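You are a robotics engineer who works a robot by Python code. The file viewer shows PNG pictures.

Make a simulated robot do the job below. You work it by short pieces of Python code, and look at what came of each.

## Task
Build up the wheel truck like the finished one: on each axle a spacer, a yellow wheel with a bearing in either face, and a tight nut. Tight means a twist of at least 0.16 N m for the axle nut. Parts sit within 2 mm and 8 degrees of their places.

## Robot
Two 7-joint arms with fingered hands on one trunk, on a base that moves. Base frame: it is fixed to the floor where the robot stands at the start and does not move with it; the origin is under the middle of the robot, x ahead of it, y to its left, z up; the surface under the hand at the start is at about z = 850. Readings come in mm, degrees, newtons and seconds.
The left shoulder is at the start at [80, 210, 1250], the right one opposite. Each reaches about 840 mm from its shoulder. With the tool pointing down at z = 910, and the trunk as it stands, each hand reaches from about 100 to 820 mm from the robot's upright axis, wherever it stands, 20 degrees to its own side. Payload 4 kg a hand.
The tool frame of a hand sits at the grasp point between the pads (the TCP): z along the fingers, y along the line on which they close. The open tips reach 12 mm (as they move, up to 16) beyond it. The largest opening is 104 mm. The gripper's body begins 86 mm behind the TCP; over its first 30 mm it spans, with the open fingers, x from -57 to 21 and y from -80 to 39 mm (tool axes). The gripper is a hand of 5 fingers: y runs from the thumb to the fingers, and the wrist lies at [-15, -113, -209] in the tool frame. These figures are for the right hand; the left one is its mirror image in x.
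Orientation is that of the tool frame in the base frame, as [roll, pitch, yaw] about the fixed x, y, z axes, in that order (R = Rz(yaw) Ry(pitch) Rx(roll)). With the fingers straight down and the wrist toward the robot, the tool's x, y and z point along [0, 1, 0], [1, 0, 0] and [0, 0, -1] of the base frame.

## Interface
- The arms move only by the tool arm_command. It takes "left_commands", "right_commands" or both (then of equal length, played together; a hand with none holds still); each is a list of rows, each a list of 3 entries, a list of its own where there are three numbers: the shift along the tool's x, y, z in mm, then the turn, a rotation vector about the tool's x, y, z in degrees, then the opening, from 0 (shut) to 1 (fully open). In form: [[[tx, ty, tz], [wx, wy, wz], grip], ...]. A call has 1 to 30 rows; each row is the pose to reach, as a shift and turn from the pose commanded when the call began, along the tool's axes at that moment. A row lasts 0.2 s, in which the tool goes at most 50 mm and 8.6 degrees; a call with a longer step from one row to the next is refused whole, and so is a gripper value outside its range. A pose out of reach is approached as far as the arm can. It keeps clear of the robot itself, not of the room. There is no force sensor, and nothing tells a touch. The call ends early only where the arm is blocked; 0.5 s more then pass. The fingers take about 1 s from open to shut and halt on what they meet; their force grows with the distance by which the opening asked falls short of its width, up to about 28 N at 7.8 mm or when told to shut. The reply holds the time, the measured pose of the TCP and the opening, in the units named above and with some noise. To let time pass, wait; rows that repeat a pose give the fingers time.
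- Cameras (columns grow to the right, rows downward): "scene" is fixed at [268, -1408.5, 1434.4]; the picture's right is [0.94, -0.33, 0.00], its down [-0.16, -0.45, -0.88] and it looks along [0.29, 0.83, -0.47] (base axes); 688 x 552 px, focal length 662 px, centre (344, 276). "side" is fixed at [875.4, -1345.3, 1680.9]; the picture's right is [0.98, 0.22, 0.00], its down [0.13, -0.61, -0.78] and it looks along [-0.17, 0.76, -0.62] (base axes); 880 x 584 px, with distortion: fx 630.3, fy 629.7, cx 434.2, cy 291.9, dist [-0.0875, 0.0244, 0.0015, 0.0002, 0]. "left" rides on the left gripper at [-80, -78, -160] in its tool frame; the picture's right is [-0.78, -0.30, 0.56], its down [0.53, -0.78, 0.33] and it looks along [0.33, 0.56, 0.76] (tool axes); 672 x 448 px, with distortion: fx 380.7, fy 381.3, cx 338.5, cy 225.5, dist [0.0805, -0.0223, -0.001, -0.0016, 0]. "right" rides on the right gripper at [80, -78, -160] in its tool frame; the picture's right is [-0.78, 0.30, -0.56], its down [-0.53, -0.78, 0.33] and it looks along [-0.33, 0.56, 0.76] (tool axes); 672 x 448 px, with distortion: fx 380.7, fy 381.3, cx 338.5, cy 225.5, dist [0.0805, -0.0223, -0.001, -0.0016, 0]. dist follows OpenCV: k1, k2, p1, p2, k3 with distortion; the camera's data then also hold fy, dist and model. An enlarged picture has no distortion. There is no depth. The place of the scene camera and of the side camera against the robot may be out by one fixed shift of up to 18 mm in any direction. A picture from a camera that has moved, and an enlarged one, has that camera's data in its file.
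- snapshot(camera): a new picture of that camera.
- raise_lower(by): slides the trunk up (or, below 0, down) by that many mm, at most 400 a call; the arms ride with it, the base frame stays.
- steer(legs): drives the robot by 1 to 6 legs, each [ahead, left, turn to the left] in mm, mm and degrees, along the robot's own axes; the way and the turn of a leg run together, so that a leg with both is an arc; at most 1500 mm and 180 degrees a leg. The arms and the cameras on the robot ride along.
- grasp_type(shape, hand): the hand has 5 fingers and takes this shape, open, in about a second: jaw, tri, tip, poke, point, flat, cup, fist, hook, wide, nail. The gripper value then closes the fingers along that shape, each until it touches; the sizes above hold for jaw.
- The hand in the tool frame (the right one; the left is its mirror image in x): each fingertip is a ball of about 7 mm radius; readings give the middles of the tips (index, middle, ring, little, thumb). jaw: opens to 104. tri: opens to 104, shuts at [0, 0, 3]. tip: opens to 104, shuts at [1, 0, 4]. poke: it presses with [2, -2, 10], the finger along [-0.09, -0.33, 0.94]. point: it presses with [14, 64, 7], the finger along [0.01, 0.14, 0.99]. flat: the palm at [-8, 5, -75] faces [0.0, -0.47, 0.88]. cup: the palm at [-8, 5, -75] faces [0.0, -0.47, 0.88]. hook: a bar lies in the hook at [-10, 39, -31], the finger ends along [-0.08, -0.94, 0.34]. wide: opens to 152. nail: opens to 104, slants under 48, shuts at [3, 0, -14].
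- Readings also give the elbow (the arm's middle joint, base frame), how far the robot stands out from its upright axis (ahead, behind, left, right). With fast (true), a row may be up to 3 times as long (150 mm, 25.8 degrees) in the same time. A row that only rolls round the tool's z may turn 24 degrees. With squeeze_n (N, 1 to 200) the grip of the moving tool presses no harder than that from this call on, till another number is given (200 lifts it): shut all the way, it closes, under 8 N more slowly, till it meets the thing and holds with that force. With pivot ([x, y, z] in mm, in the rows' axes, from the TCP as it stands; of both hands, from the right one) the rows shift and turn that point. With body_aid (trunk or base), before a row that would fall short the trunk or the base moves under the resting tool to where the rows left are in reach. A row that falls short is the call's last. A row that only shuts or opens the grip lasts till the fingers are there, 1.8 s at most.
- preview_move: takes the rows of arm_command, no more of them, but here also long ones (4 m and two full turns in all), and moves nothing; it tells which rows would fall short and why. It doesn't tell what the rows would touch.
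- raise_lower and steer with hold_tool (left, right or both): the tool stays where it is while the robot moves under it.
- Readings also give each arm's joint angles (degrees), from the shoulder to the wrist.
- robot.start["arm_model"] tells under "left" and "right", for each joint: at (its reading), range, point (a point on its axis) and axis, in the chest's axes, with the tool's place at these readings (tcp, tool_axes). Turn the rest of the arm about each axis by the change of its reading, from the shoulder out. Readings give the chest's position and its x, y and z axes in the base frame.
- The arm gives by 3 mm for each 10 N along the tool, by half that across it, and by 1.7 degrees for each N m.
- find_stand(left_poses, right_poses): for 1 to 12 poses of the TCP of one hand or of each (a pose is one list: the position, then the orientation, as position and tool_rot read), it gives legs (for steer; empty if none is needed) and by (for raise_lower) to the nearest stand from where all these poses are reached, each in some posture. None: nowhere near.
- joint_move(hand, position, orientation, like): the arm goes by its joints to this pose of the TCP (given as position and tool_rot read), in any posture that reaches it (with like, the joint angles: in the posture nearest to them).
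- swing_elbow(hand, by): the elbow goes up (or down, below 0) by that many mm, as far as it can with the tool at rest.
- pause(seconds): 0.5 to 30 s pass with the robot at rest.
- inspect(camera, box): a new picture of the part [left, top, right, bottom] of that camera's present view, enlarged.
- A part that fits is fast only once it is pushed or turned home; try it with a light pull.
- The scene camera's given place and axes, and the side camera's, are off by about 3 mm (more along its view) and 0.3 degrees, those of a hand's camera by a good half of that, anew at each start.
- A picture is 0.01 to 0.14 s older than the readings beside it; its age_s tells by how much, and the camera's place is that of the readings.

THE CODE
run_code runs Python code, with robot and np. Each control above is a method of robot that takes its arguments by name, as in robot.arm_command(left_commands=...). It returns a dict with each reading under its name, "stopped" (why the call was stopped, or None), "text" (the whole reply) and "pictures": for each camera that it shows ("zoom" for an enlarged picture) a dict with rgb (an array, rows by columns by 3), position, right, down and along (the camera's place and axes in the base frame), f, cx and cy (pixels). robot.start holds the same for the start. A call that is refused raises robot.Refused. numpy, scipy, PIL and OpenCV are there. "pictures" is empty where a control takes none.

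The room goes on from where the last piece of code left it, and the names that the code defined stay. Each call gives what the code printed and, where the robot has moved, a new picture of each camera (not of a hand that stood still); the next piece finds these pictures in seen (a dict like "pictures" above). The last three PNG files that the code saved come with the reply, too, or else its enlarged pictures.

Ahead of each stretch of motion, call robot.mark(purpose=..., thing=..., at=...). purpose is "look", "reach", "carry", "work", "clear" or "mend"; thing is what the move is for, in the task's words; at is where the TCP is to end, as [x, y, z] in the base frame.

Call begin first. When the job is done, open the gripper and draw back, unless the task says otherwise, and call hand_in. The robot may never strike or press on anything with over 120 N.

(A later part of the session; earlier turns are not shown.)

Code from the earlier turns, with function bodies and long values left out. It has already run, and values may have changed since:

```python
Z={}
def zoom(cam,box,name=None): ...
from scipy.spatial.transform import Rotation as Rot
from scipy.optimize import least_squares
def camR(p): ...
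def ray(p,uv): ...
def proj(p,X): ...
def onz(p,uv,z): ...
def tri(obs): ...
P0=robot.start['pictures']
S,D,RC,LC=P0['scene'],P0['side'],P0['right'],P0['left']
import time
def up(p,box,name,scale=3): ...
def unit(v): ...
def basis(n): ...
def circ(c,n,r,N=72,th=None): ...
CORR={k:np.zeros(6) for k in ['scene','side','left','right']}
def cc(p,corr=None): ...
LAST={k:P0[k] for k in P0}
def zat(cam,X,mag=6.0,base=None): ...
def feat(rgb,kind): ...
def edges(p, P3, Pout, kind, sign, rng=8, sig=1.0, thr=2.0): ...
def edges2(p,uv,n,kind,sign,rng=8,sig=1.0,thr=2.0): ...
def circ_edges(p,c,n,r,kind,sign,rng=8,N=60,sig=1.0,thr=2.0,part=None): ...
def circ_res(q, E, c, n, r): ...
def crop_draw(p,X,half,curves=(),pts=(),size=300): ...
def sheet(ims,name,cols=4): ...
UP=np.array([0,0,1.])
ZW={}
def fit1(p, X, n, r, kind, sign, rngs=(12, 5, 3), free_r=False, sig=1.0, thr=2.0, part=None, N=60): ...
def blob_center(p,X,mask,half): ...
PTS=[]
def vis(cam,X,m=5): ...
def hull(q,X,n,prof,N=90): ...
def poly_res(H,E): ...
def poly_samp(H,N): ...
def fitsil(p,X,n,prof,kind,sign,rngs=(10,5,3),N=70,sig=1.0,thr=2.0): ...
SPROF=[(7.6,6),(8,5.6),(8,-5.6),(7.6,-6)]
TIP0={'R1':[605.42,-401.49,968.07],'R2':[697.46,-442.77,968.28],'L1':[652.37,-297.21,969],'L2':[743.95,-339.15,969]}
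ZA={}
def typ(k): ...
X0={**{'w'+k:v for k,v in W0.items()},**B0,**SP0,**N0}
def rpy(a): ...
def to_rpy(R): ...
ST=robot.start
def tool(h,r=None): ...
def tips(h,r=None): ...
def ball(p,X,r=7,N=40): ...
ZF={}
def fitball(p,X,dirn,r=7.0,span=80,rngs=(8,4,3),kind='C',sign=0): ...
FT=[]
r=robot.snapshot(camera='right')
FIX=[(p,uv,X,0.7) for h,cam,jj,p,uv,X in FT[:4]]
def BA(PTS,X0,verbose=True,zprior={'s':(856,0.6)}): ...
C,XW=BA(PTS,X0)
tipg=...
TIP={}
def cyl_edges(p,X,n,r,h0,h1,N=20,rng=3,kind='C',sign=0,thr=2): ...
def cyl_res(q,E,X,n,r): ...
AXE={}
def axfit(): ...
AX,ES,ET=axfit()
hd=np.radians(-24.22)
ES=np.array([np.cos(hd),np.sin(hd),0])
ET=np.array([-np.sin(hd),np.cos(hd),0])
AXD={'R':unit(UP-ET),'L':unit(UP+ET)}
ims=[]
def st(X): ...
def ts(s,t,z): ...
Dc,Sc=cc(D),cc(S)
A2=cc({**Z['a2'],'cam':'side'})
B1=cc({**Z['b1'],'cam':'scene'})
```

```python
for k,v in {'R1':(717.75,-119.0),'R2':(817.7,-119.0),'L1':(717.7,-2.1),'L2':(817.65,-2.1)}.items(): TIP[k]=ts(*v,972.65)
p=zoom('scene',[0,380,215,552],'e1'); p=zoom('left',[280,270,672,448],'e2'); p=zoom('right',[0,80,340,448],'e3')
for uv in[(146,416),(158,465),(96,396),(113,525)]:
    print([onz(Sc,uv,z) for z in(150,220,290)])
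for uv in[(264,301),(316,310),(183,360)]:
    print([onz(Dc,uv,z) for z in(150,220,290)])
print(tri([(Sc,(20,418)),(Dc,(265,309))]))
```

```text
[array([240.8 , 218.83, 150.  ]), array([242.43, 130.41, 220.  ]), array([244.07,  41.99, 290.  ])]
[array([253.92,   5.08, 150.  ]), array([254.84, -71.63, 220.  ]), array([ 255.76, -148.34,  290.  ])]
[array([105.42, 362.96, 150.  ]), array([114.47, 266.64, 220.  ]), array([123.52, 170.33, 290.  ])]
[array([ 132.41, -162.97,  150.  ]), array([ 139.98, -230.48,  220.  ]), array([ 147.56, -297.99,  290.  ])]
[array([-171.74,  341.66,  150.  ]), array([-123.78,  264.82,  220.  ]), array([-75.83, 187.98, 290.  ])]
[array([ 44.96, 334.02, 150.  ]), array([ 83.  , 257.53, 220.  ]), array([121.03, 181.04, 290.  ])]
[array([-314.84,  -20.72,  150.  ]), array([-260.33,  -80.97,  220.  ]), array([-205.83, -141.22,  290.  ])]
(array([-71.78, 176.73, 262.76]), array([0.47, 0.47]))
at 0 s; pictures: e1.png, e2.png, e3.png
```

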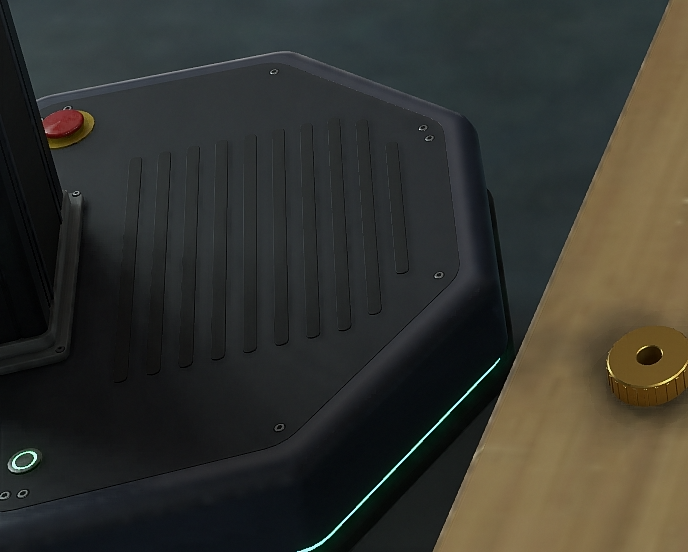

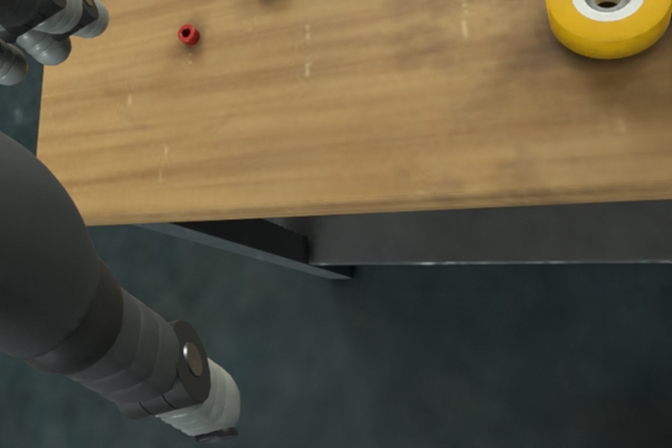

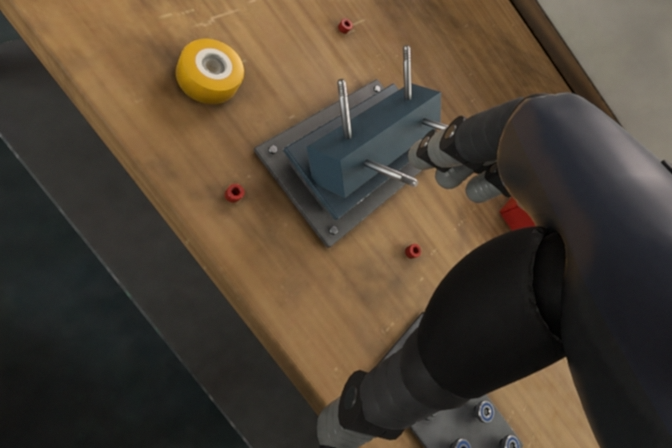

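```python
e2=cc({**Z['e2'],'cam':'left'}); e3=cc({**Z['e3'],'cam':'right'})
print('foot',st(onz(e2,(349,280),0)),st(onz(e2,(354,267),0)))
for z in(100,150,200,250): print(z,st(onz(e2,(310,264),z)),st(onz(e2,(670,263),z)),st(onz(e3,(0,135),z)),st(onz(e3,(247,445),z)))
AM=robot.start['arm_model']
def fk(h,q,full=False):
    m=AM[h]; R=np.eye(3); t=np.zeros(3); pts=[];axs=[]
    for i in range(7):
        a=unit(m['axis'][i]); c=np.array(m['point'][i]); pts.append(R@c+t); axs.append(R@a)
        th=np.radians(q[i]-m['at'][i]); K=np.array([[0,-a[2],a[1]],[a[2],0,-a[0]],[-a[1],a[0],0]]); Ri=np.eye(3)+np.sin(th)*K+(1-np.cos(th))*K@K
        t=R@(c-Ri@c)+t; R=R@Ri
    p=R@np.array(m['tcp'])+t; Rt=R@np.array(m['tool_axes']).T
    return (p,Rt,np.array(pts),np.array(axs)) if full else (p,Rt)
def ik(h,p,R,q0,it=60,lim=3):
    rg=np.array(AM[h]['range'],float); lo,hi=rg[:,0]+lim,rg[:,1]-lim; q=np.clip(np.array(q0,float),lo,hi); mid=rg.mean(1); half=(rg[:,1]-rg[:,0])/2
    for k in range(it):
        pc,Rc,P,A=fk(h,q,True); e=np.r_[(p-pc)/300,Rot.from_matrix(R@Rc.T).as_rotvec()]
        J=np.vstack([np.cross(A,pc-P).T/300,A.T]); u=(q-mid)/half
        w=np.ones(7)
        for _ in range(3):
            Jw=J*w; Ji=(Jw*w).T@np.linalg.inv(Jw@Jw.T+1e-4*np.eye(6)); dq=Ji@e+((np.eye(7)-Ji@J)@(-0.15*u**5*w) if k<it-12 else 0)
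            bad=((q>=hi-1e-6)&(dq>0))|((q<=lo+1e-6)&(dq<0))
            if not (bad&(w>0)).any(): break
            w[bad]=0
        dq=np.degrees(dq); dq*=min(1,15/max(np.abs(dq).max(),1e-9)); q=np.clip(q+dq,lo,hi)
        if np.abs(dq).max()<0.02 and np.linalg.norm(e)<1e-3: break
    pc,Rc,P,A=fk(h,q,True); err=np.linalg.norm(p-pc)+3*np.degrees(Rot.from_matrix(R@Rc.T).magnitude())
    return q,err,P
def Rz(a): return Rot.from_euler('z',a,degrees=True).as_matrix()
def frame(z,y): z=unit(z); y=unit(np.array(y)-z*(z@y)); return np.stack([np.cross(y,z),y,z],1)
def in_chest(stand,p,R):
    s,t,hdg,zc=stand; Rb=Rz(hdg); return Rb.T@(p-ts(s,t,zc)),Rb.T@R
def axR(side,roll): return frame(-AXD[side],ES)@Rz(roll)
def downR(yaw): return frame(-UP,Rz(yaw)@ES)
Q0={'left':ST['left_joint angles'],'right':ST['right_joint angles']}
def rollrange(h,stand,k,base=0):
    q0,e,_=ik(h,*in_chest(stand,TIP[k],axR(k[0],base)),Q0[h]); out=[]
    if e>2: return None
    for sg in(-1,1):
        q=q0; a=base
        while abs(a)<200:
            q2,e,P=ik(h,*in_chest(stand,TIP[k],axR(k[0],a+sg*10)),q,25)
            if e>2 or P[3][2]+stand[3]<940: break
            q=q2; a+=sg*10
        out.append(a)
    return out,np.round(q0)
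t0=time.time()
for stand in[(200,-60,-24.2,1250),(290,-60,-24.2,1250),(290,-160,-24.2,1250),(290,-60,-24.2,1350)]:
    print(stand)
    for h,k in[('right','R1'),('right','R2'),('left','L1'),('left','L2')]: print('  ',k,rollrange(h,stand,k))
print(time.time()-t0)
```

```text
foot [584.05 485.92   0.  ] [606.83 475.01   0.  ]
100 [602.93 523.89 100.  ] [600.86  28.03 100.  ] [609.59 423.72 100.  ] [ 607.1  -426.96  100.  ]
150 [598.06 507.82 150.  ] [596.08  32.16 150.  ] [602.32 402.95 150.  ] [ 599.94 -412.45  150.  ]
200 [593.19 491.75 200.  ] [591.3   36.28 200.  ] [595.05 382.17 200.  ] [ 592.77 -397.94  200.  ]
250 [588.32 475.68 250.  ] [586.51  40.41 250.  ] [587.79 361.39 250.  ] [ 585.61 -383.43  250.  ]
(200, -60, -24.2, 1250)
   R1 ([-170, 170], array([ 40.,  23., -49., 100.,  45., -65.,  30.]))
   R2 ([-90, 120], array([ 27.,  40., -42.,  75.,  54., -56.,  27.]))
   L1 ([-170, 170], array([-23.,  19.,  30., 100.,  32., -78.,  12.]))
   L2 ([-120, 90], array([-17.,  36.,  28.,  75.,  28., -74.,   5.]))
(290, -60, -24.2, 1250)
   R1 ([-200, 160], array([ 49.,   1., -47., 118.,  37., -76.,  19.]))
   R2 ([-170, 170], array([ 39.,  25., -48.,  97.,  46., -64.,  30.]))
   L1 ([-200, 200], array([-34.,   1.,  35., 118.,  36., -76.,  19.]))
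   L2 ([-170, 170], array([-23.,  21.,  29.,  97.,  31., -78.,  11.]))
(290, -160, -24.2, 1250)
   R1 ([-200, 110], array([ 36.,   7., -60., 115.,  21., -64.,  44.]))
   R2 ([-170, 160], array([ 23.,  29., -52.,  95.,  33., -57.,  49.]))
   L1 ([-170, 180], array([-13.,   6.,  39., 114.,  47., -92.,   2.]))
   L2 ([-170, 130], array([ -4.,  23.,  28.,  94.,  39., -88.,   0.]))
(290, -60, -24.2, 1350)
   R1 ([-180, 140], array([ 51., -11., -42., 104.,  40., -65.,  -3.]))
   R2 ([-110, 170], array([ 42.,  17., -51.,  85.,  49., -52.,  14.]))
   L1 ([-200, 180], array([-32.,  -9.,  29., 104.,  44., -55.,   9.]))
   L2 ([-170, 110], array([-23.,  13.,  30.,  85.,  38., -62.,   1.]))
6.108419895172119
at 0 s; pictures: none, as the robot has not moved
```

```python
def best_yaw(h,stand,p,yaws):
    out=[]
    for y in yaws:
        q,e,P=ik(h,*in_chest(stand,p,downR(y)),Q0[h],40)
        if e<1.5: out.append((y,int(q[3]),int(q[5]),int(P[3][2]+stand[3])))
    return out
pD=XW['wD']-[0,0,8]
for zc in(1250,1180):
  for t in(200,300,400):
    for hdg in(-45,-60,-75):
        print(zc,t,hdg,best_yaw('left',(280,t,hdg,zc),pD,[-15,0,15]),best_yaw('left',(280,t,hdg,zc),pD+[0,0,70],[0]))
print(robot.find_stand(left_poses=[list(pD)+list(to_rpy(downR(5))),list(pD+[0,0,80])+list(to_rpy(downR(5)))]))
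```

```text
1250 200 -45 [] []
1250 200 -60 [(15, 9, -41, 1127)] [(0, 18, -54, 1141)]
1250 200 -75 [(0, 11, -45, 1132), (15, 20, -44, 1115)] [(0, 24, -57, 1146)]
1250 300 -45 [] []
1250 300 -60 [(-15, 9, -45, 1128), (0, 19, -46, 1103), (15, 21, -46, 1099)] [(0, 30, -58, 1112)]
1250 300 -75 [(-15, 23, -54, 1107), (0, 31, -51, 1091), (15, 34, -49, 1085)] [(0, 40, -61, 1109)]
1250 400 -45 [] []
1250 400 -60 [(-15, 14, -45, 1113), (0, 19, -45, 1101), (15, 17, -47, 1107)] [(0, 30, -57, 1109)]
1250 400 -75 [(-15, 32, -54, 1079), (0, 36, -52, 1069), (15, 36, -52, 1069)] [(0, 44, -62, 1090)]
1180 200 -45 [] []
1180 200 -60 [(0, 18, -54, 1071), (15, 23, -54, 1058)] [(0, 23, -63, 1095)]
1180 200 -75 [(-15, 8, -57, 1103), (0, 24, -57, 1076), (15, 31, -55, 1064)] [(0, 29, -65, 1107)]
1180 300 -45 [] [(0, 5, -53, 1133)]
1180 300 -60 [(-15, 23, -58, 1058), (0, 30, -58, 1042), (15, 31, -58, 1038)] [(0, 34, -67, 1066)]
1180 300 -75 [(-15, 33, -64, 1052), (0, 40, -61, 1039), (15, 42, -59, 1034)] [(0, 43, -69, 1075)]
1180 400 -45 [] []
1180 400 -60 [(-15, 27, -57, 1048), (0, 30, -57, 1039), (15, 28, -59, 1043)] [(0, 34, -66, 1063)]
1180 400 -75 [(-15, 40, -65, 1028), (0, 44, -62, 1020), (15, 44, -62, 1020)] [(0, 48, -70, 1053)]
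{'stopped': None, 'text': 'legs: [[825.0, 525.0, 0.0], [0.0, 0.0, -90.0]]\nby: 0.0', 'legs': [[825.0, 525.0, 0.0], [0.0, 0.0, -90.0]], 'by': 0.0, 'pictures': {}}
at 0 s; pictures: scene, side
```

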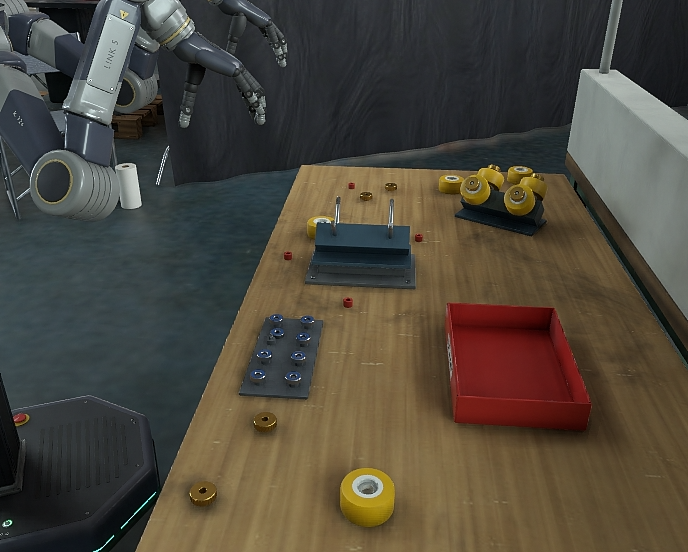

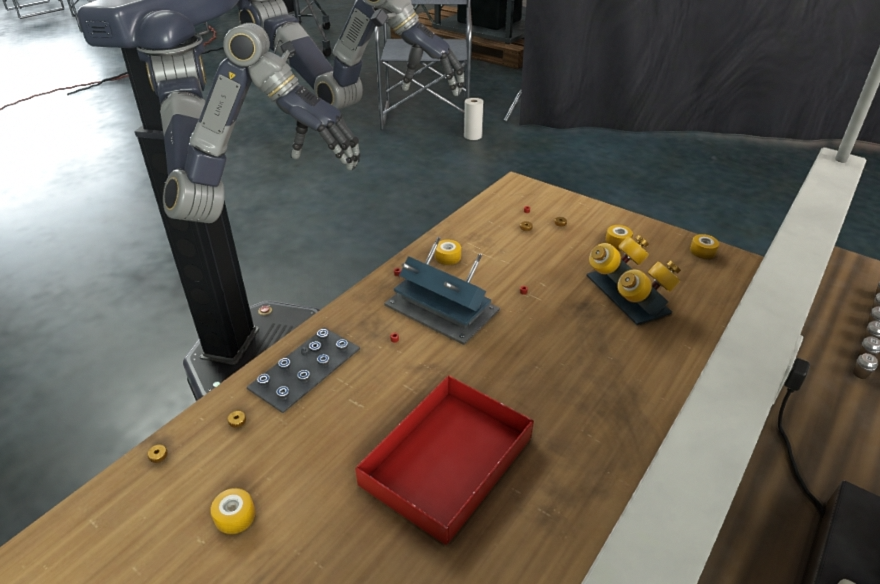

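```python
for stand in[(280,-60,-24.2,1250),(280,-110,-24.2,1250)]:
    print(stand)
    for h,ks in[('left',['wC','n4','sp4','sp3','b0','b1','b3']),('right',['wA','wB','n1','sp2','b6','b2'])]:
        for k in ks: print('  ',h,k,best_yaw(h,stand,XW[k],[-60,-30,0,30,60]))
OTHER={'left':'right','right':'left'}
CMD={};PK={};GRIP={'left':1.0,'right':1.0}
def reset_cmd(h):
    CMD[h]=tool(h); PK[h]=np.diag([0.6**2]*3+[np.radians(0.3)**2]*3)
for h in GRIP: reset_cmd(h)
def skew(v): return np.array([[0,-v[2],v[1]],[v[2],0,-v[0]],[-v[1],v[0],0]])
def dev(h):
    p,R=tool(h); return p-CMD[h][0],Rot.from_matrix(R@CMD[h][1].T).as_rotvec()
def kf(h):
    z=np.r_[dev(h)]; Rm=np.diag([0.5**2]*3+[np.radians(0.25)**2]*3); K=PK[h]@np.linalg.inv(PK[h]+Rm); d=K@z
    PK[h]=(np.eye(6)-K)@PK[h]; CMD[h]=(CMD[h][0]+d[:3],Rot.from_rotvec(d[3:]).as_matrix()@CMD[h][1])
LOG=[]
def take(r):
    global ST
    if 'left_position' in r: ST=r
    for c,p in r.get('pictures',{}).items():
        if c in P0: p['cam']=c; LAST[c]=p
    return r
def show(h):
    p,R=tool(h); dp,dr=dev(h)
    print(f"{h} t={ST['clock']} st={st(p)} dev_tool={R.T@dp} rot={np.degrees(R.T@dr)} open={ST[h+'_opening']} q={np.round(ST[h+'_joint angles'])} chestz={ST['chest position'][2]}")
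def path(h,wps,v=42,w=7.5,blend=40,start=None,acc=2.0):
    # wps: (p,R,grip or None); returns a list of world poses, one for each row
    p0,R0=CMD[h] if start is None else start[:2]; g0=GRIP[h] if start is None else start[2]
    K=[(np.array(p0,float),R0,g0)]
    for p,R,g in wps: K.append((np.array(p,float),K[-1][1] if R is None else R,K[-1][2] if g is None else g))
    def lerp(A,B,u): return (A[0]+(B[0]-A[0])*u,Rot.from_rotvec(Rot.from_matrix(B[1]@A[1].T).as_rotvec()*u).as_matrix()@A[1],A[2]+(B[2]-A[2])*u)
    Dn=[K[0]]; cur=K[0]
    for i in range(1,len(K)):
        if i<len(K)-1:
            bl=blend[i-1] if np.ndim(blend) else blend
            L1=np.linalg.norm(K[i][0]-K[i-1][0]); L2=np.linalg.norm(K[i+1][0]-K[i][0])
            u1=min(0.5 if i>1 else 0.8,bl/max(L1,1e-6)); u2=min(0.5 if i<len(K)-2 else 0.8,bl/max(L2,1e-6))
            A=lerp(K[i],K[i-1],u1); B=lerp(K[i],K[i+1],u2)
            Dn+=[lerp(cur,A,u) for u in np.linspace(0,1,16)[1:]]
            Dn+=[lerp(lerp(A,K[i],u),lerp(K[i],B,u),u) for u in np.linspace(0,1,13)[1:]]; cur=B
        else: Dn+=[lerp(cur,K[i],u) for u in np.linspace(0,1,16)[1:]]
    ds=[max(np.linalg.norm(b[0]-a[0])/v,np.degrees(Rot.from_matrix(b[1]@a[1].T).magnitude())/w,1e-6) for a,b in zip(Dn,Dn[1:])]
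    c=np.r_[0,np.cumsum(ds)]; Lt=c[-1]; ta=min(acc,np.sqrt(acc*Lt)); T=Lt*acc/ta+ta if ta<acc else Lt+acc
    N=max(1,int(np.ceil(T-0.3))); vm=Lt/(T-ta); out=[]
    for t in np.arange(1,N+1)*T/N:
        s=0.5*vm*t*t/ta if t<ta else (Lt-0.5*vm*(T-t)**2/ta if t>T-ta else vm*(t-ta/2))
        j=min(np.searchsorted(c,s,side='right')-1,len(ds)-1); out.append(lerp(Dn[j],Dn[j+1],min(1,(s-c[j])/ds[j])))
    out[-1]=K[-1]; return out
def rows(h,poses):
    p0,R0=CMD[h]
    return [[[round(float(x),3) for x in R0.T@(p-p0)],[round(float(x),4) for x in np.degrees(Rot.from_matrix(R0.T@R).as_rotvec())],round(float(np.clip(g,0,1)),4)] for p,R,g in poses]
def play(free=True,quiet=False,**kw):
    P={h:list(kw.pop(h)) for h in('left','right') if kw.get(h) is not None}; kw={k:v for k,v in kw.items() if k not in('left','right')}
    N=max(len(x) for x in P.values())
    for h in P: P[h]+=[P[h][-1]]*(N-len(P[h]))
    nc=int(np.ceil(N/30)); cuts=np.linspace(0,N,nc+1).astype(int)
    for a,b in zip(cuts,cuts[1:]):
        r=take(robot.arm_command(**{h+'_commands':rows(h,P[h][a:b]) for h in P},**kw))
        for h in P:
            d=P[h][b-1][0]-CMD[h][0]; F=np.eye(6); F[:3,3:]=-skew(d); PK[h]=F@PK[h]@F.T+np.diag([0.1**2]*3+[np.radians(0.02)**2]*3)
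            CMD[h]=P[h][b-1][:2]; GRIP[h]=P[h][b-1][2]
        if r['stopped']:
            print('STOPPED',r['stopped']); print(r['text'])
            for h in P: reset_cmd(h)
            raise RuntimeError('stopped')
    for h in P:
        LOG.append((ST['clock'],h,CMD[h],tool(h),ST[h+'_opening'],np.array(ST[h+'_fingertips']),ST[h+'_shape'],GRIP[h]))
        if not quiet: show(h)
        if free: kf(h)
    return r
def preview(h,poses,step=1):
    P=list(poses[step-1::step]); 
    if P[-1] is not poses[-1]: P.append(poses[-1])
    r=robot.preview_move(**{h+'_commands':rows(h,P[:30])}); print(r['text'][:600]); return r
def mark(purpose,thing,at): robot.mark(purpose=purpose,thing=thing,at=[round(float(x),1) for x in at])
def leg_to(s,t,hdg):
    x,y,a=ST['robot x, y, heading']; d=Rz(-a)@(ts(s,t,0)-[x,y,0]); th=hdg-a
    k=1 if abs(th)<1e-3 else np.radians(th/2)/np.sin(np.radians(th/2)); v=Rz(-th/2)@d*k
    return [round(float(v[0]),1),round(float(v[1]),1),round(float(th),1)]
print(leg_to(278,330,-70))
```

```text
(280, -60, -24.2, 1250)
   left wC [(0, 29, -57, 1082), (30, 38, -54, 1062), (60, 27, -61, 1086)]
   left n4 [(-60, 38, -96, 1050), (-30, 60, -88, 1007), (0, 75, -75, 983), (30, 81, -68, 973), (60, 77, -73, 979)]
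   left sp4 [(-60, 62, -107, 996), (-30, 79, -97, 974), (0, 91, -82, 958), (30, 98, -71, 952), (60, 96, -75, 953)]
   left sp3 [(-60, 55, -81, 1011), (-30, 70, -70, 984), (0, 75, -66, 976), (30, 70, -73, 984), (60, 55, -85, 1013)]
   left b0 [(-60, 79, -69, 975), (-30, 78, -75, 977), (0, 67, -88, 995), (30, 48, -98, 1032), (60, 18, -102, 1105)]
   left b1 [(-60, 70, -67, 988), (-30, 70, -71, 988), (0, 60, -83, 1007), (30, 39, -93, 1050)]
   left b3 [(-60, 59, -62, 1010), (-30, 58, -68, 1012), (0, 44, -79, 1040), (30, 10, -84, 1120)]
   right wA [(-60, 62, -70, 1029), (-30, 61, -61, 1027), (0, 49, -64, 1052), (30, 20, -74, 1112)]
   right wB [(-60, 45, -104, 1175), (-30, 65, -101, 1135), (0, 80, -94, 1027), (30, 88, -77, 1017), (60, 87, -64, 1021)]
   right n1 [(-60, 93, -72, 957), (-30, 88, -75, 962), (0, 76, -85, 980), (30, 58, -93, 1020), (60, 39, -99, 1078)]
   right sp2 [(-60, 81, -106, 1154), (-30, 94, -107, 1101), (0, 105, -90, 952), (30, 110, -74, 960), (60, 108, -77, 953)]
   right b6 [(-60, 116, -80, 955), (-30, 118, -73, 957), (0, 113, -84, 951), (30, 102, -98, 952), (60, 90, -102, 979)]
   right b2 [(-60, 114, -106, 976), (-30, 121, -66, 984), (0, 121, -73, 974), (30, 114, -89, 954), (60, 104, -101, 952)]
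(280, -110, -24.2, 1250)
   left wC [(0, 11, -50, 1125), (30, 27, -50, 1086), (60, 16, -55, 1111)]
   left n4 [(-60, 20, -92, 1093), (-30, 49, -86, 1030), (0, 67, -75, 998), (30, 74, -67, 984), (60, 72, -69, 988)]
   left sp4 [(-60, 50, -105, 1020), (-30, 68, -97, 990), (0, 83, -84, 970), (30, 92, -71, 959), (60, 91, -71, 959)]
   left sp3 [(-60, 53, -84, 1015), (-30, 69, -73, 986), (0, 76, -66, 975), (30, 73, -71, 980), (60, 60, -83, 1004)]
   left b0 [(-60, 88, -72, 962), (-30, 88, -76, 962), (0, 79, -90, 974), (30, 63, -102, 1000), (60, 43, -105, 1057)]
   left b1 [(-60, 80, -71, 973), (-30, 81, -73, 971), (0, 73, -84, 984), (30, 56, -96, 1014), (60, 32, -103, 1069)]
   left b3 [(-60, 70, -67, 988), (-30, 70, -71, 988), (0, 60, -83, 1007), (30, 39, -93, 1050)]
   right wA [(-60, 70, -75, 1015), (-30, 71, -65, 1010), (0, 61, -66, 1029), (30, 41, -75, 1072)]
   right wB [(-60, 22, -101, 1171), (-30, 50, -98, 1142), (0, 69, -92, 1053), (30, 78, -75, 1040), (60, 78, -61, 1040)]
   right n1 [(-60, 101, -74, 951), (-30, 98, -76, 953), (0, 87, -87, 963), (30, 72, -96, 992), (60, 56, -100, 1047)]
   right sp2 [(-60, 69, -105, 1159), (-30, 84, -105, 1115), (0, 97, -95, 968), (30, 103, -76, 957), (60, 102, -69, 962)]
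   right b6 [(-60, 117, -80, 962), (-30, 121, -71, 969), (0, 118, -81, 957), (30, 109, -96, 950), (60, 97, -103, 963)]
   right b2 [(-60, 111, -108, 955), (-30, 120, -92, 1023), (0, 122, -68, 986), (30, 117, -85, 962), (60, 108, -98, 950)]
[223.9, 399.6, -70.1]
at 0 s; pictures: none, as the robot has not moved
```

```python
mark('reach','yellow wheel (the far one)',XW['wD'])
r=take(robot.steer(legs=[leg_to(276,330,-70)])); print(r['text'])
r=take(robot.grasp_type(shape='tri',hand='left')); print(r['text'])
for h in GRIP: reset_cmd(h)
x,y,a=ST['robot x, y, heading']; print(st([x,y,0]),a)
```

```text
clock: 3.8
left_position: [589.9, -332.2, 1168.4]
left_tool_rot: [-179.9, -0.1, 21.3]
left_opening: 103.8
left_shape: jaw
left_fingertips: [[-4.8, 56.7, 2.5], [11.1, 59.1, 4.5], [27.8, 59.5, 0.4], [43.1, 57.1, -18.7], [-0.1, -58.9, 2.8]]
left_joint angles: [-28.5, 68.1, 1.8, 77.8, -19.0, -110.9, 14.9]
left_elbow: [571.7, -64.6, 1119.2]
right_position: [236.2, -327.6, 1146.3]
right_tool_rot: [-179.9, -0.1, 21.2]
right_opening: 103.6
right_shape: jaw
right_fingertips: [[6.2, 57.1, 2.7], [-10.9, 59.0, 3.6], [-28.3, 58.7, -0.2], [-43.1, 57.3, -19.2], [-0.2, -59.5, 1.7]]
right_joint angles: [57.5, 62.1, -33.1, 113.1, 53.8, -115.5, 16.7]
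right_elbow: [55.9, -151.2, 1093.1]
trunk travel left (down, up): [-625.0, 215.0]
robot x, y, heading: [381.2, 201.1, -68.6]
stands out: [648.0, 270.0, 296.0, 506.0]
chest position: [382.1, 197.1, 1248.1]
chest axes: [[0.3623, -0.932, -0.003], [0.932, 0.3623, 0.0012], [0.0, -0.0032, 1.0]]
cut short: leg 1
clock: 4.7
left_position: [589.8, -332.1, 1168.1]
left_tool_rot: [-179.9, -0.1, 21.3]
left_opening: 102.0
left_shape: tri
left_fingertips: [[-7.7, 57.7, 2.9], [8.5, 59.2, 4.3], [25.1, -8.6, -50.1], [36.1, -9.6, -55.5], [-0.1, -58.9, 2.8]]
left_joint angles: [-28.5, 68.1, 1.8, 77.9, -19.0, -110.9, 14.9]
left_elbow: [571.7, -64.6, 1119.2]
right_position: [235.7, -327.3, 1146.4]
right_tool_rot: [-180.0, -0.1, 21.2]
right_opening: 103.6
right_shape: jaw
right_fingertips: [[6.2, 57.1, 2.7], [-10.9, 59.0, 3.6], [-28.3, 58.7, -0.2], [-43.1, 57.3, -19.2], [-0.2, -59.5, 1.7]]
right_joint angles: [57.5, 62.1, -33.1, 113.1, 53.8, -115.5, 16.7]
right_elbow: [55.9, -151.2, 1093.1]
trunk travel left (down, up): [-625.0, 215.0]
robot x, y, heading: [381.2, 201.1, -68.6]
stands out: [648.0, 270.0, 296.0, 507.0]
chest position: [381.8, 197.4, 1248.1]
chest axes: [[0.3623, -0.932, -0.0026], [0.932, 0.3623, 0.0014], [-0.0004, -0.003, 1.0]]
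[265.15 339.78   0.  ] -68.6
at 5 s; pictures: scene, right, left, side
```

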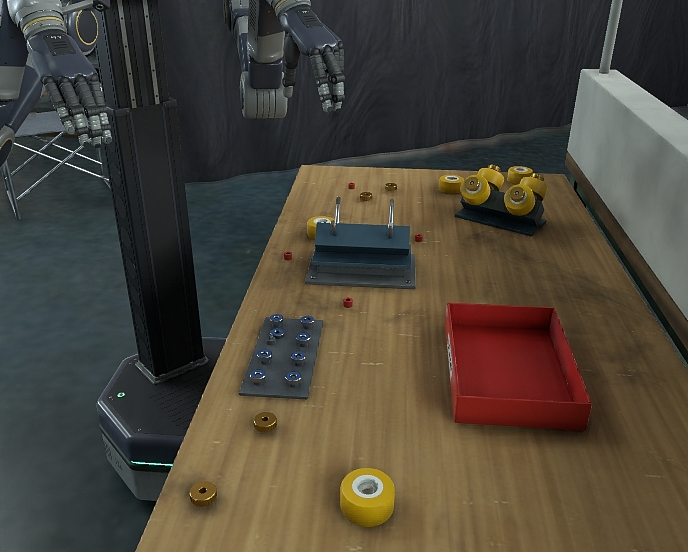

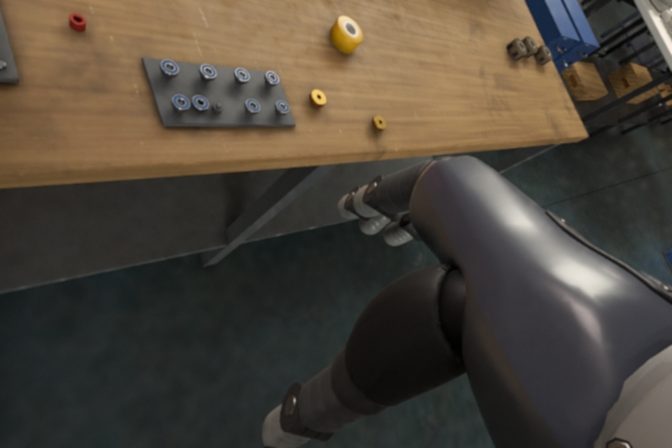

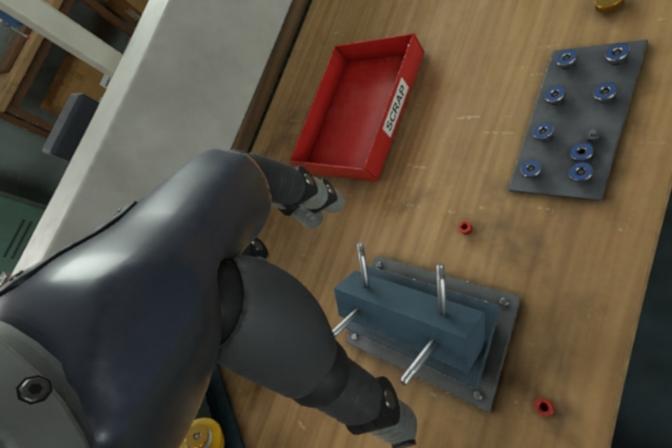

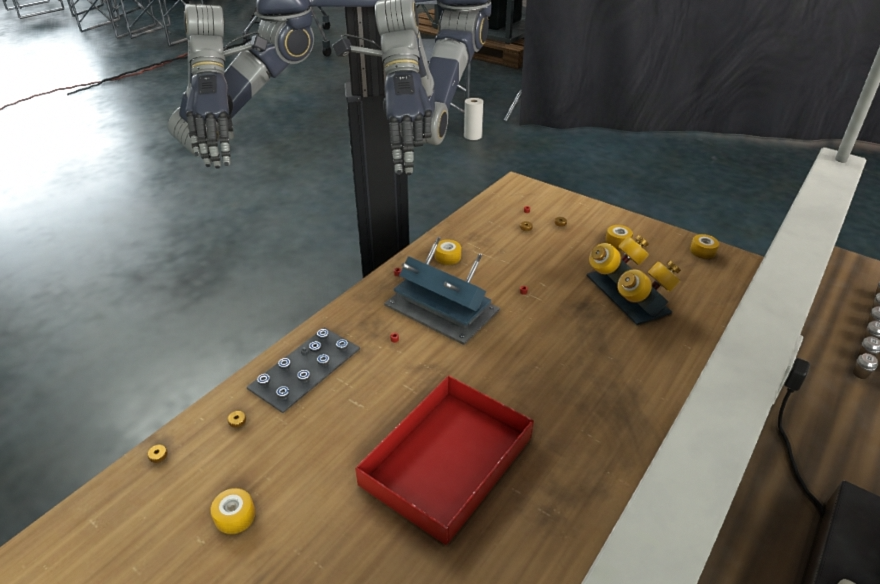

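```python
HERE=set(XW)   # things still in their first place
def obs_obj(cam,k,X=None,mag=None,rg=None):
    X=XW[k] if X is None else X
    b=LAST[cam]; d=np.linalg.norm(X-b['position']); size={'w':40,'b':26,'s':24,'n':36}[k[0]]
    if mag is None: mag=float(np.clip(170/(size*b['f']/d),1.5,6))
    p=zat(cam,X,mag); p['clock']=ST['clock']; s=p['f']/d; r0=max(4,2.0*s) if rg is None else rg*s; rr=(r0,max(3,r0/2),3)
    if k[0]=='w': F=fit1(p,X,UP,17.3,'yel',+1,rr,True); ok=F and abs(F['r']-17.3)<0.4 and F['n']>42
    elif k[0]=='b': F=fit1(p,X,UP,9.35,'blue',-1,rr,True); ok=F and abs(F['r']-9.35)<0.35 and F['n']>45
    elif k[0]=='s': F=fitsil(p,X,UP,SPROF,'red',-1,rr); ok=F and abs(F['grow'])<1.5 and F['n']>55
    else: F=fit1(p,X,UP,4.3,'L',+1,(min(r0,1.5*s),3),True,N=40); ok=F and abs(F['r']-4.3)<0.4 and F['n']>30
    return p,F,bool(ok and F['rms']<0.45)
def observe(cam,keys=None,maxd=800,save='s1'):
    ims=[];n=0
    for k in sorted(HERE if keys is None else keys):
        if not vis(cam,XW[k],15) or np.linalg.norm(XW[k]-LAST[cam]['position'])>maxd or (k[0]=='n' and keys is None): continue
        p,F,ok=obs_obj(cam,k)
        if ok:
            PTS.append((k,{a:b for a,b in p.items() if a!='rgb'},proj(cc(p),F['X']))); n+=1
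            print(k,F['X']-XW[k],end='; ')
    print(); return n
def BA(verbose=True):
    global XW
    names=sorted(set(k for k,_,_ in PTS)); types=sorted(set(typ(k) for k in names)); cams=['scene','side','left','right']
    shots=sorted(set((p['cam'],p.get('clock',0)) for k,p,_ in PTS if p['cam'] in GRIP)); si={s:i for i,s in enumerate(shots)}
    nt=len(types); o1=27+nt; o2=o1+2*len(names)
    x0=np.r_[np.ravel([CORR[c] for c in cams]),np.zeros(3),[np.mean([XW[k][2] for k in names if typ(k)==t]) for t in types],np.ravel([XW[k][:2] for k in names]),np.zeros(6*len(shots))]
    # fixed per-observation data
    gi=np.array([cams.index(p['cam']) for k,p,_ in PTS]); sh=np.array([si.get((p['cam'],p.get('clock',0)),-1) for k,p,_ in PTS]); ni=np.array([names.index(k) for k,_,_ in PTS]); ti=np.array([types.index(typ(k)) for k in names])
    pos=np.array([p['position'] for _,p,_ in PTS]); RR=np.array([camR(cc(p,np.zeros(6))) for _,p,_ in PTS]); xy=np.array([[(uv[0]-p['cx'])/p['f'],(uv[1]-p['cy'])/p['f']] for _,p,uv in PTS])
    sg=np.array([(0.2 if k[0]=='n' else 0.05 if p['cam'] in('scene','side') else 0.08) for k,p,_ in PTS])
    def un(x):
        C=x[:24].reshape(4,6).copy()
        for i in(0,1): C[i,:3]+=camR(P0[cams[i]])@x[24:27]
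        return C,np.c_[x[o1:o2].reshape(-1,2),x[27:o1][ti]]
    def f(x):
        C,X=un(x); Sx=np.vstack([x[o2:].reshape(-1,6),np.zeros(6)]); c=C[gi]+Sx[sh]
        Y=np.einsum('nij,nj->ni',RR,X[ni]-pos)-c[:,:3]; Y=Rot.from_rotvec(-np.radians(c[:,3:])).apply(Y)
        r=[((Y[:,:2]/Y[:,2:]-xy)*Y[:,2:]/sg[:,None]).ravel()]
        for p,uv,Xf,s in FIX:
            q=cc(p,C[cams.index(p['cam'])]); r.append((proj(q,Xf)-uv)*np.linalg.norm(Xf-q['position'])/q['f']/s)
        r.append([(x[27+types.index('s')]-856)/0.6])
        r.append((x[:24].reshape(4,6)/np.outer([1,1,.55,.55],[2,2,4,.25,.25,.25])).ravel()); r.append(x[24:27]/9)
        r.append((x[o2:].reshape(-1,6)/np.array([.25,.25,.25,.06,.06,.06])).ravel()); return np.concatenate(r)
    s=least_squares(f,x0,loss='soft_l1',f_scale=2); C,X=un(s.x); sd=np.sqrt(np.diag(np.linalg.inv(s.jac.T@s.jac)))
    old={k:XW[k].copy() for k in names}
    for i,c in enumerate(cams): CORR[c]=C[i]
    for i,k in enumerate(names): XW[k]=X[i]
    # carry the axle tips along by a similarity
    A=np.array([old[k] for k in names]); B=X; ma,mb=A.mean(0),B.mean(0); Rr=Rot.align_vectors(B-mb,A-ma)[0]; sc=np.sqrt(((B-mb)**2).sum()/((A-ma)**2).sum())
    for k in TIP: TIP[k]=mb+sc*Rr.apply(TIP[k]-ma)
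    if verbose:
        for i,c in enumerate(cams): print(c,C[i],'sd',sd[6*i:6*i+6])
        print('z',dict(zip(types,np.round(s.x[27:o1],2))),'sd',sd[27],'xy sd',sd[o1:o1+2],'moved',mb-ma,'scale',round(sc,5),'pitch',np.linalg.norm(XW['b1']-XW['b7'])/3)
        print('shots',np.round(s.x[o2:].reshape(-1,6)[-6:],2)); print('obs rms',s.fun[:2*len(PTS)].std().round(2),np.abs(s.fun[:2*len(PTS)]).max().round(1))
for c in('left','right'):
    take(robot.snapshot(camera=c)); observe(c)
BA()
print(ST.get('stopped'))
p=zoom('right',[480,15,580,85],'e1')
```

```text
b0 [-1.44  0.22 -0.07]; b1 [-1.49  0.06 -0.14]; b2 [-1.51  0.23 -0.07]; b3 [-1.57  0.16 -0.14]; b4 [-1.64  0.33 -0.04]; b5 [-1.67  0.14 -0.07]; b6 [-1.65  0.34 -0.01]; b7 [-1.75  0.17 -0.04]; sp1 [-1.36 -0.23 -0.25]; sp2 [-1.15 -0.01 -0.17]; 
b0 [-1.44  0.46 -0.93]; b1 [-1.49  0.33 -1.04]; b2 [-1.47  0.43 -0.92]; b3 [-1.45  0.39 -1.04]; b4 [-1.51  0.4  -0.87]; b5 [-1.55  0.29 -0.96]; b6 [-1.51  0.34 -0.78]; b7 [-1.56  0.22 -0.86]; sp1 [-1.62  0.17 -1.26]; 
scene [-2.93 -0.54 16.05  0.1   0.26 -0.42] sd [1.59 1.5  2.88 0.01 0.07 0.04]
side [ 1.07 -3.93  8.95  0.07 -0.06  0.13] sd [1.66 1.47 2.85 0.02 0.06 0.05]
left [-1.47  1.46  0.42  0.09  0.05  0.  ] sd [0.56 0.51 0.43 0.06 0.06 0.07]
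right [ 1.64 -1.29 -0.25 -0.06 -0.04  0.01] sd [0.58 0.39 0.46 0.06 0.06 0.07]
z {'b': np.float64(871.16), 'b2': np.float64(863.11), 'n': np.float64(863.8), 's': np.float64(856.06), 'w': np.float64(882.01)} sd 0.45439766064216275 xy sd [0.47 0.66] moved [-0.25  0.76 -0.05] scale 0.9996 pitch 49.88546859111067
shots [[-0.03  0.07 -0.11  0.05  0.03  0.02]
 [-0.03 -0.01  0.11 -0.03 -0.02 -0.02]
 [-0.01 -0.05  0.1  -0.05  0.01 -0.01]
 [ 0.08 -0.   -0.1   0.04 -0.02  0.01]]
obs rms 0.35 1.0
None
at 5 s; pictures: e1.png
```

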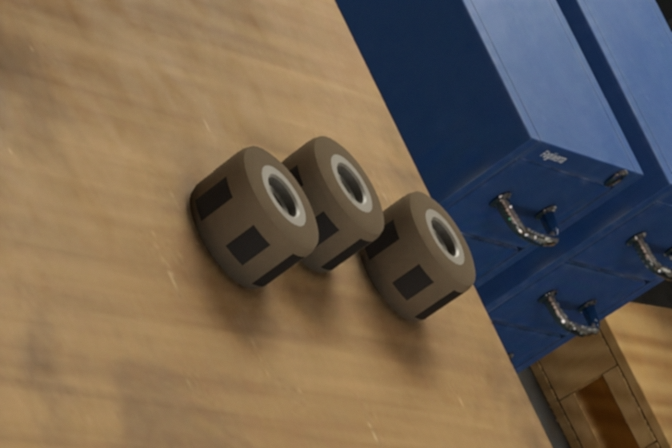

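```python
WPROF=[(27,0),(30,-3),(30,-29),(27,-32)]
for k,cam in[('A','scene'),('A','side'),('D','scene'),('B','right')]:
    p=ZW[k,cam]; X=XW['w'+k]; q=cc(p)
    uv,nn=poly_samp(hull(q,X,UP,WPROF),120); E,_=edges2(p,uv,nn,'yel',-1,10)
    f=lambda x:poly_res(hull(q,X,UP,[(x[0]-x[1],0),(x[0],-x[2]),(x[0],-32+x[2]),(x[0]-x[1],-32)]),E)
    s=least_squares(f,[30,3,3.],loss='soft_l1',f_scale=.4); print(k,cam,s.x,np.median(np.abs(s.fun)))
def gop(mm): return float(np.clip(mm/102.,0,1))
gD=XW['wD']+[0,0,-5]
PP=path('left',[(ts(1075,400,1030),downR(5),0.9),(gD+[0,0,95],downR(10),0.85),(gD+[0,0,45],downR(10),0.85)],blend=[90,30])
print(len(PP)); preview('left',PP+[(gD,downR(10),.85)])
```

```text
A scene [30.13  2.44  3.89] 0.6555102344281819
A side [29.65  2.04  2.52] 0.6438731648273546
D scene [29.68  2.32  1.88] 0.7916927997898382
B right [29.64 33.29  2.  ] 0.9356221309193044
21
every row is in reach
left fingertips at the last pose, as now bent (base frame): [[1281.0, -63.0, 874.0], [1287.0, -47.0, 873.0], [1226.0, -15.0, 928.0], [1226.0, -4.0, 933.0], [1170.0, -27.0, 876.0]]
at 5 s; pictures: scene, side
```

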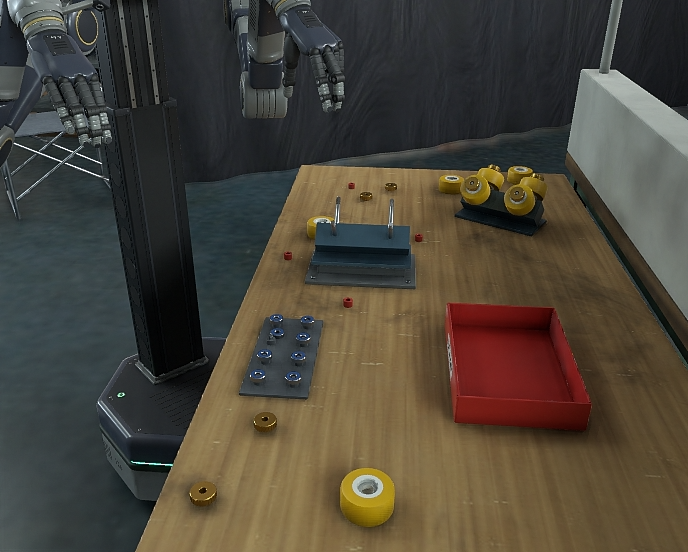

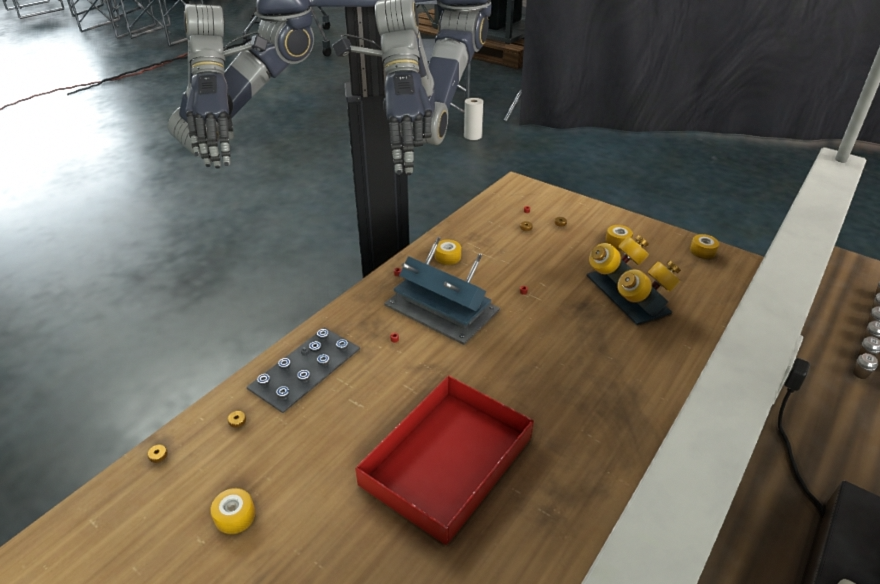

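```python
mark('reach','yellow wheel (the far one)',PP[-1][0])
r=play(left=PP); print(ST['left_fingertips'],ST['left_position'],ST['left_tool_rot'],r['pictures'].keys())
observe('left',['wD'])
```

```text
left t=10.1 st=[1138.2   465.07  922.3 ] dev_tool=[ 0.42  1.73 -0.3 ] rot=[0.3  0.   0.28] open=90.4 q=[ 41.  63.  23.  33. -21. -56.   1.] chestz=1250.8
[[-9.1, 50.9, 3.9], [8.3, 51.9, 4.0], [24.5, -6.8, -55.0], [37.0, -8.3, -61.7], [0.4, -51.6, 2.4]] [1228.8, -42.8, 922.3] [-179.7, 0.0, 75.5] dict_keys([])
at 10 s; pictures: scene, left, side
```

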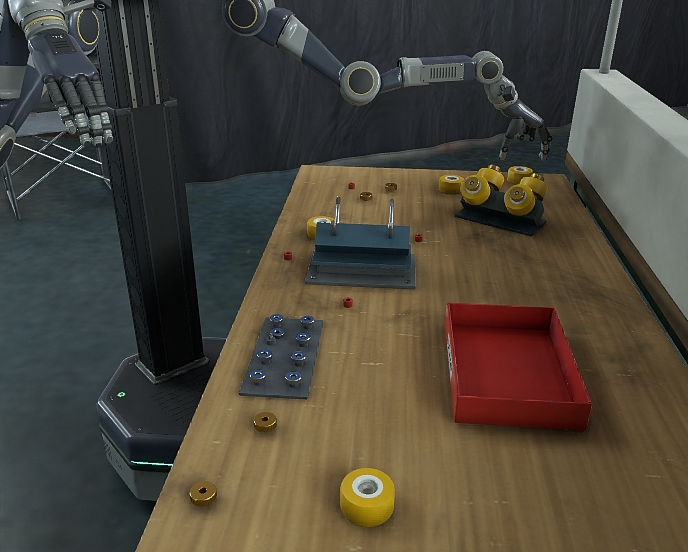

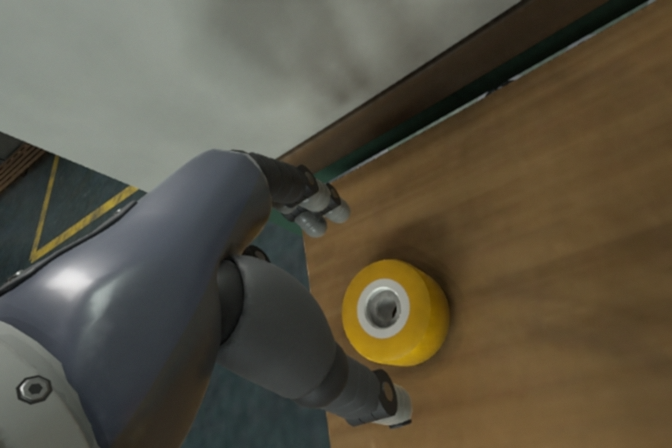

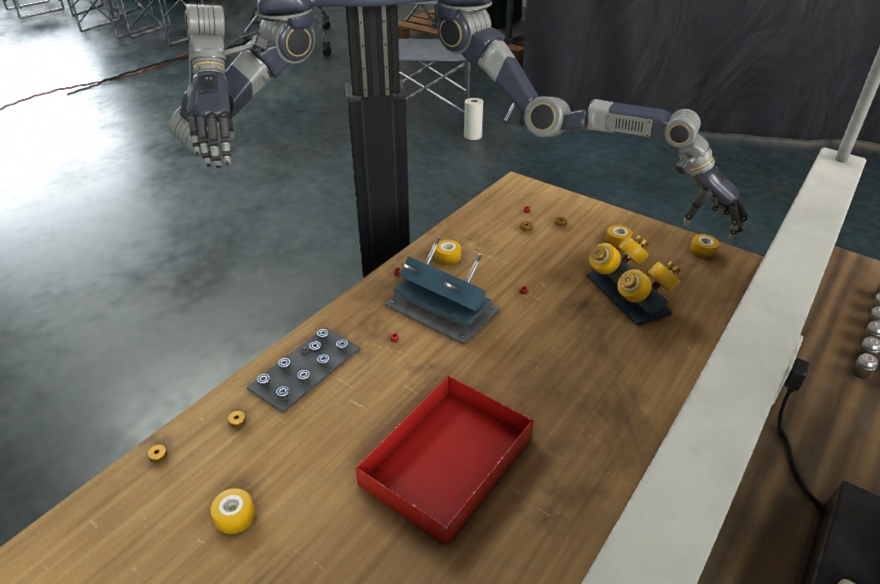

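```python
FRESH={}
def fresh(cam):
    if cam in GRIP and FRESH.get(cam)!=ST['clock']:
        take(robot.snapshot(camera=cam)); FRESH[cam]=ST['clock']
_zat=zat
def zat(cam,X,mag=6.0,base=None):
    fresh(cam); return _zat(cam,X,mag,base)
_vis=vis
def vis(cam,X,m=5):
    fresh(cam); return _vis(cam,X,m)
observe('left',['wD']); BA(); print(XW['wD'])
```

```text
wD [0.87 1.63 0.87]; 
scene [-0.59 -0.36 14.82  0.1   0.17 -0.47] sd [1.55 1.53 2.78 0.01 0.04 0.02]
side [ 3.38 -3.97  7.31  0.06 -0.13  0.06] sd [1.6  1.5  2.73 0.02 0.04 0.02]
left [-1.68  1.66  0.1   0.03  0.01 -0.07] sd [0.53 0.47 0.4  0.05 0.05 0.05]
right [ 1.94 -1.32 -0.56 -0.01 -0.08 -0.06] sd [0.53 0.39 0.4  0.05 0.06 0.05]
z {'b': np.float64(870.77), 'b2': np.float64(862.71), 'n': np.float64(863.42), 's': np.float64(855.66), 'w': np.float64(881.67)} sd 0.38172755553059207 xy sd [0.37 0.46] moved [ 0.68  0.3  -0.38] scale 1.00174 pitch 49.96893990532437
shots [[-0.15  0.08 -0.09  0.03 -0.    0.02]
 [-0.08 -0.    0.11 -0.03 -0.03 -0.02]
 [ 0.16 -0.01 -0.02  0.    0.04 -0.01]
 [-0.02 -0.07  0.07 -0.04 -0.   -0.02]
 [ 0.1   0.01 -0.07  0.04 -0.01  0.  ]]
obs rms 0.37 1.2
[1228.07  -40.56  881.67]
at 10 s; pictures: 131_zoom.png
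```

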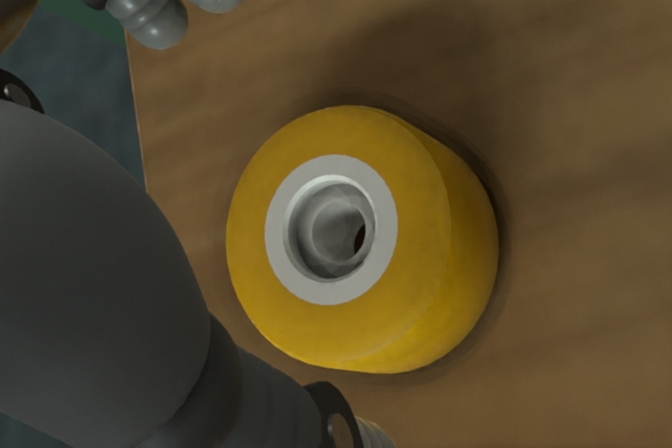

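```python
R=downR(10); gD=XW['wD']+[0,0,-8]-R[:,1]*0.8
mark('reach','yellow wheel (the far one)',gD)
PP=path('left',[(gD,R,0.70)],v=25)
play(left=PP); print(ST['left_fingertips'])
play(left=[(gD,R,0.0)],free=False); print(ST['left_fingertips'])
```

```text
left t=11.3 st=[1133.26  467.02  872.3 ] dev_tool=[ 0.79 -2.46  1.36] rot=[-0.1   0.   -0.12] open=71.4 q=[ 42.  60.  22.  28. -21. -49.   3.] chestz=1250.8
[[-9.1, 43.0, 4.2], [9.0, 43.0, 4.1], [24.5, -6.8, -55.0], [36.5, -7.9, -61.6], [0.0, -43.3, 2.8]]
left t=12.0 st=[1135.93  468.88  871.7 ] dev_tool=[2.15 0.5  1.97] rot=[ 0.   -0.   -0.12] open=57.6 q=[ 42.  60.  22.  27. -21. -49.   3.] chestz=1250.8
[[-8.6, 36.7, 3.8], [8.5, 35.5, 4.2], [24.5, -6.8, -55.0], [36.5, -7.9, -61.6], [-0.4, -36.5, 2.3]]
at 12 s; pictures: scene, left, side
```

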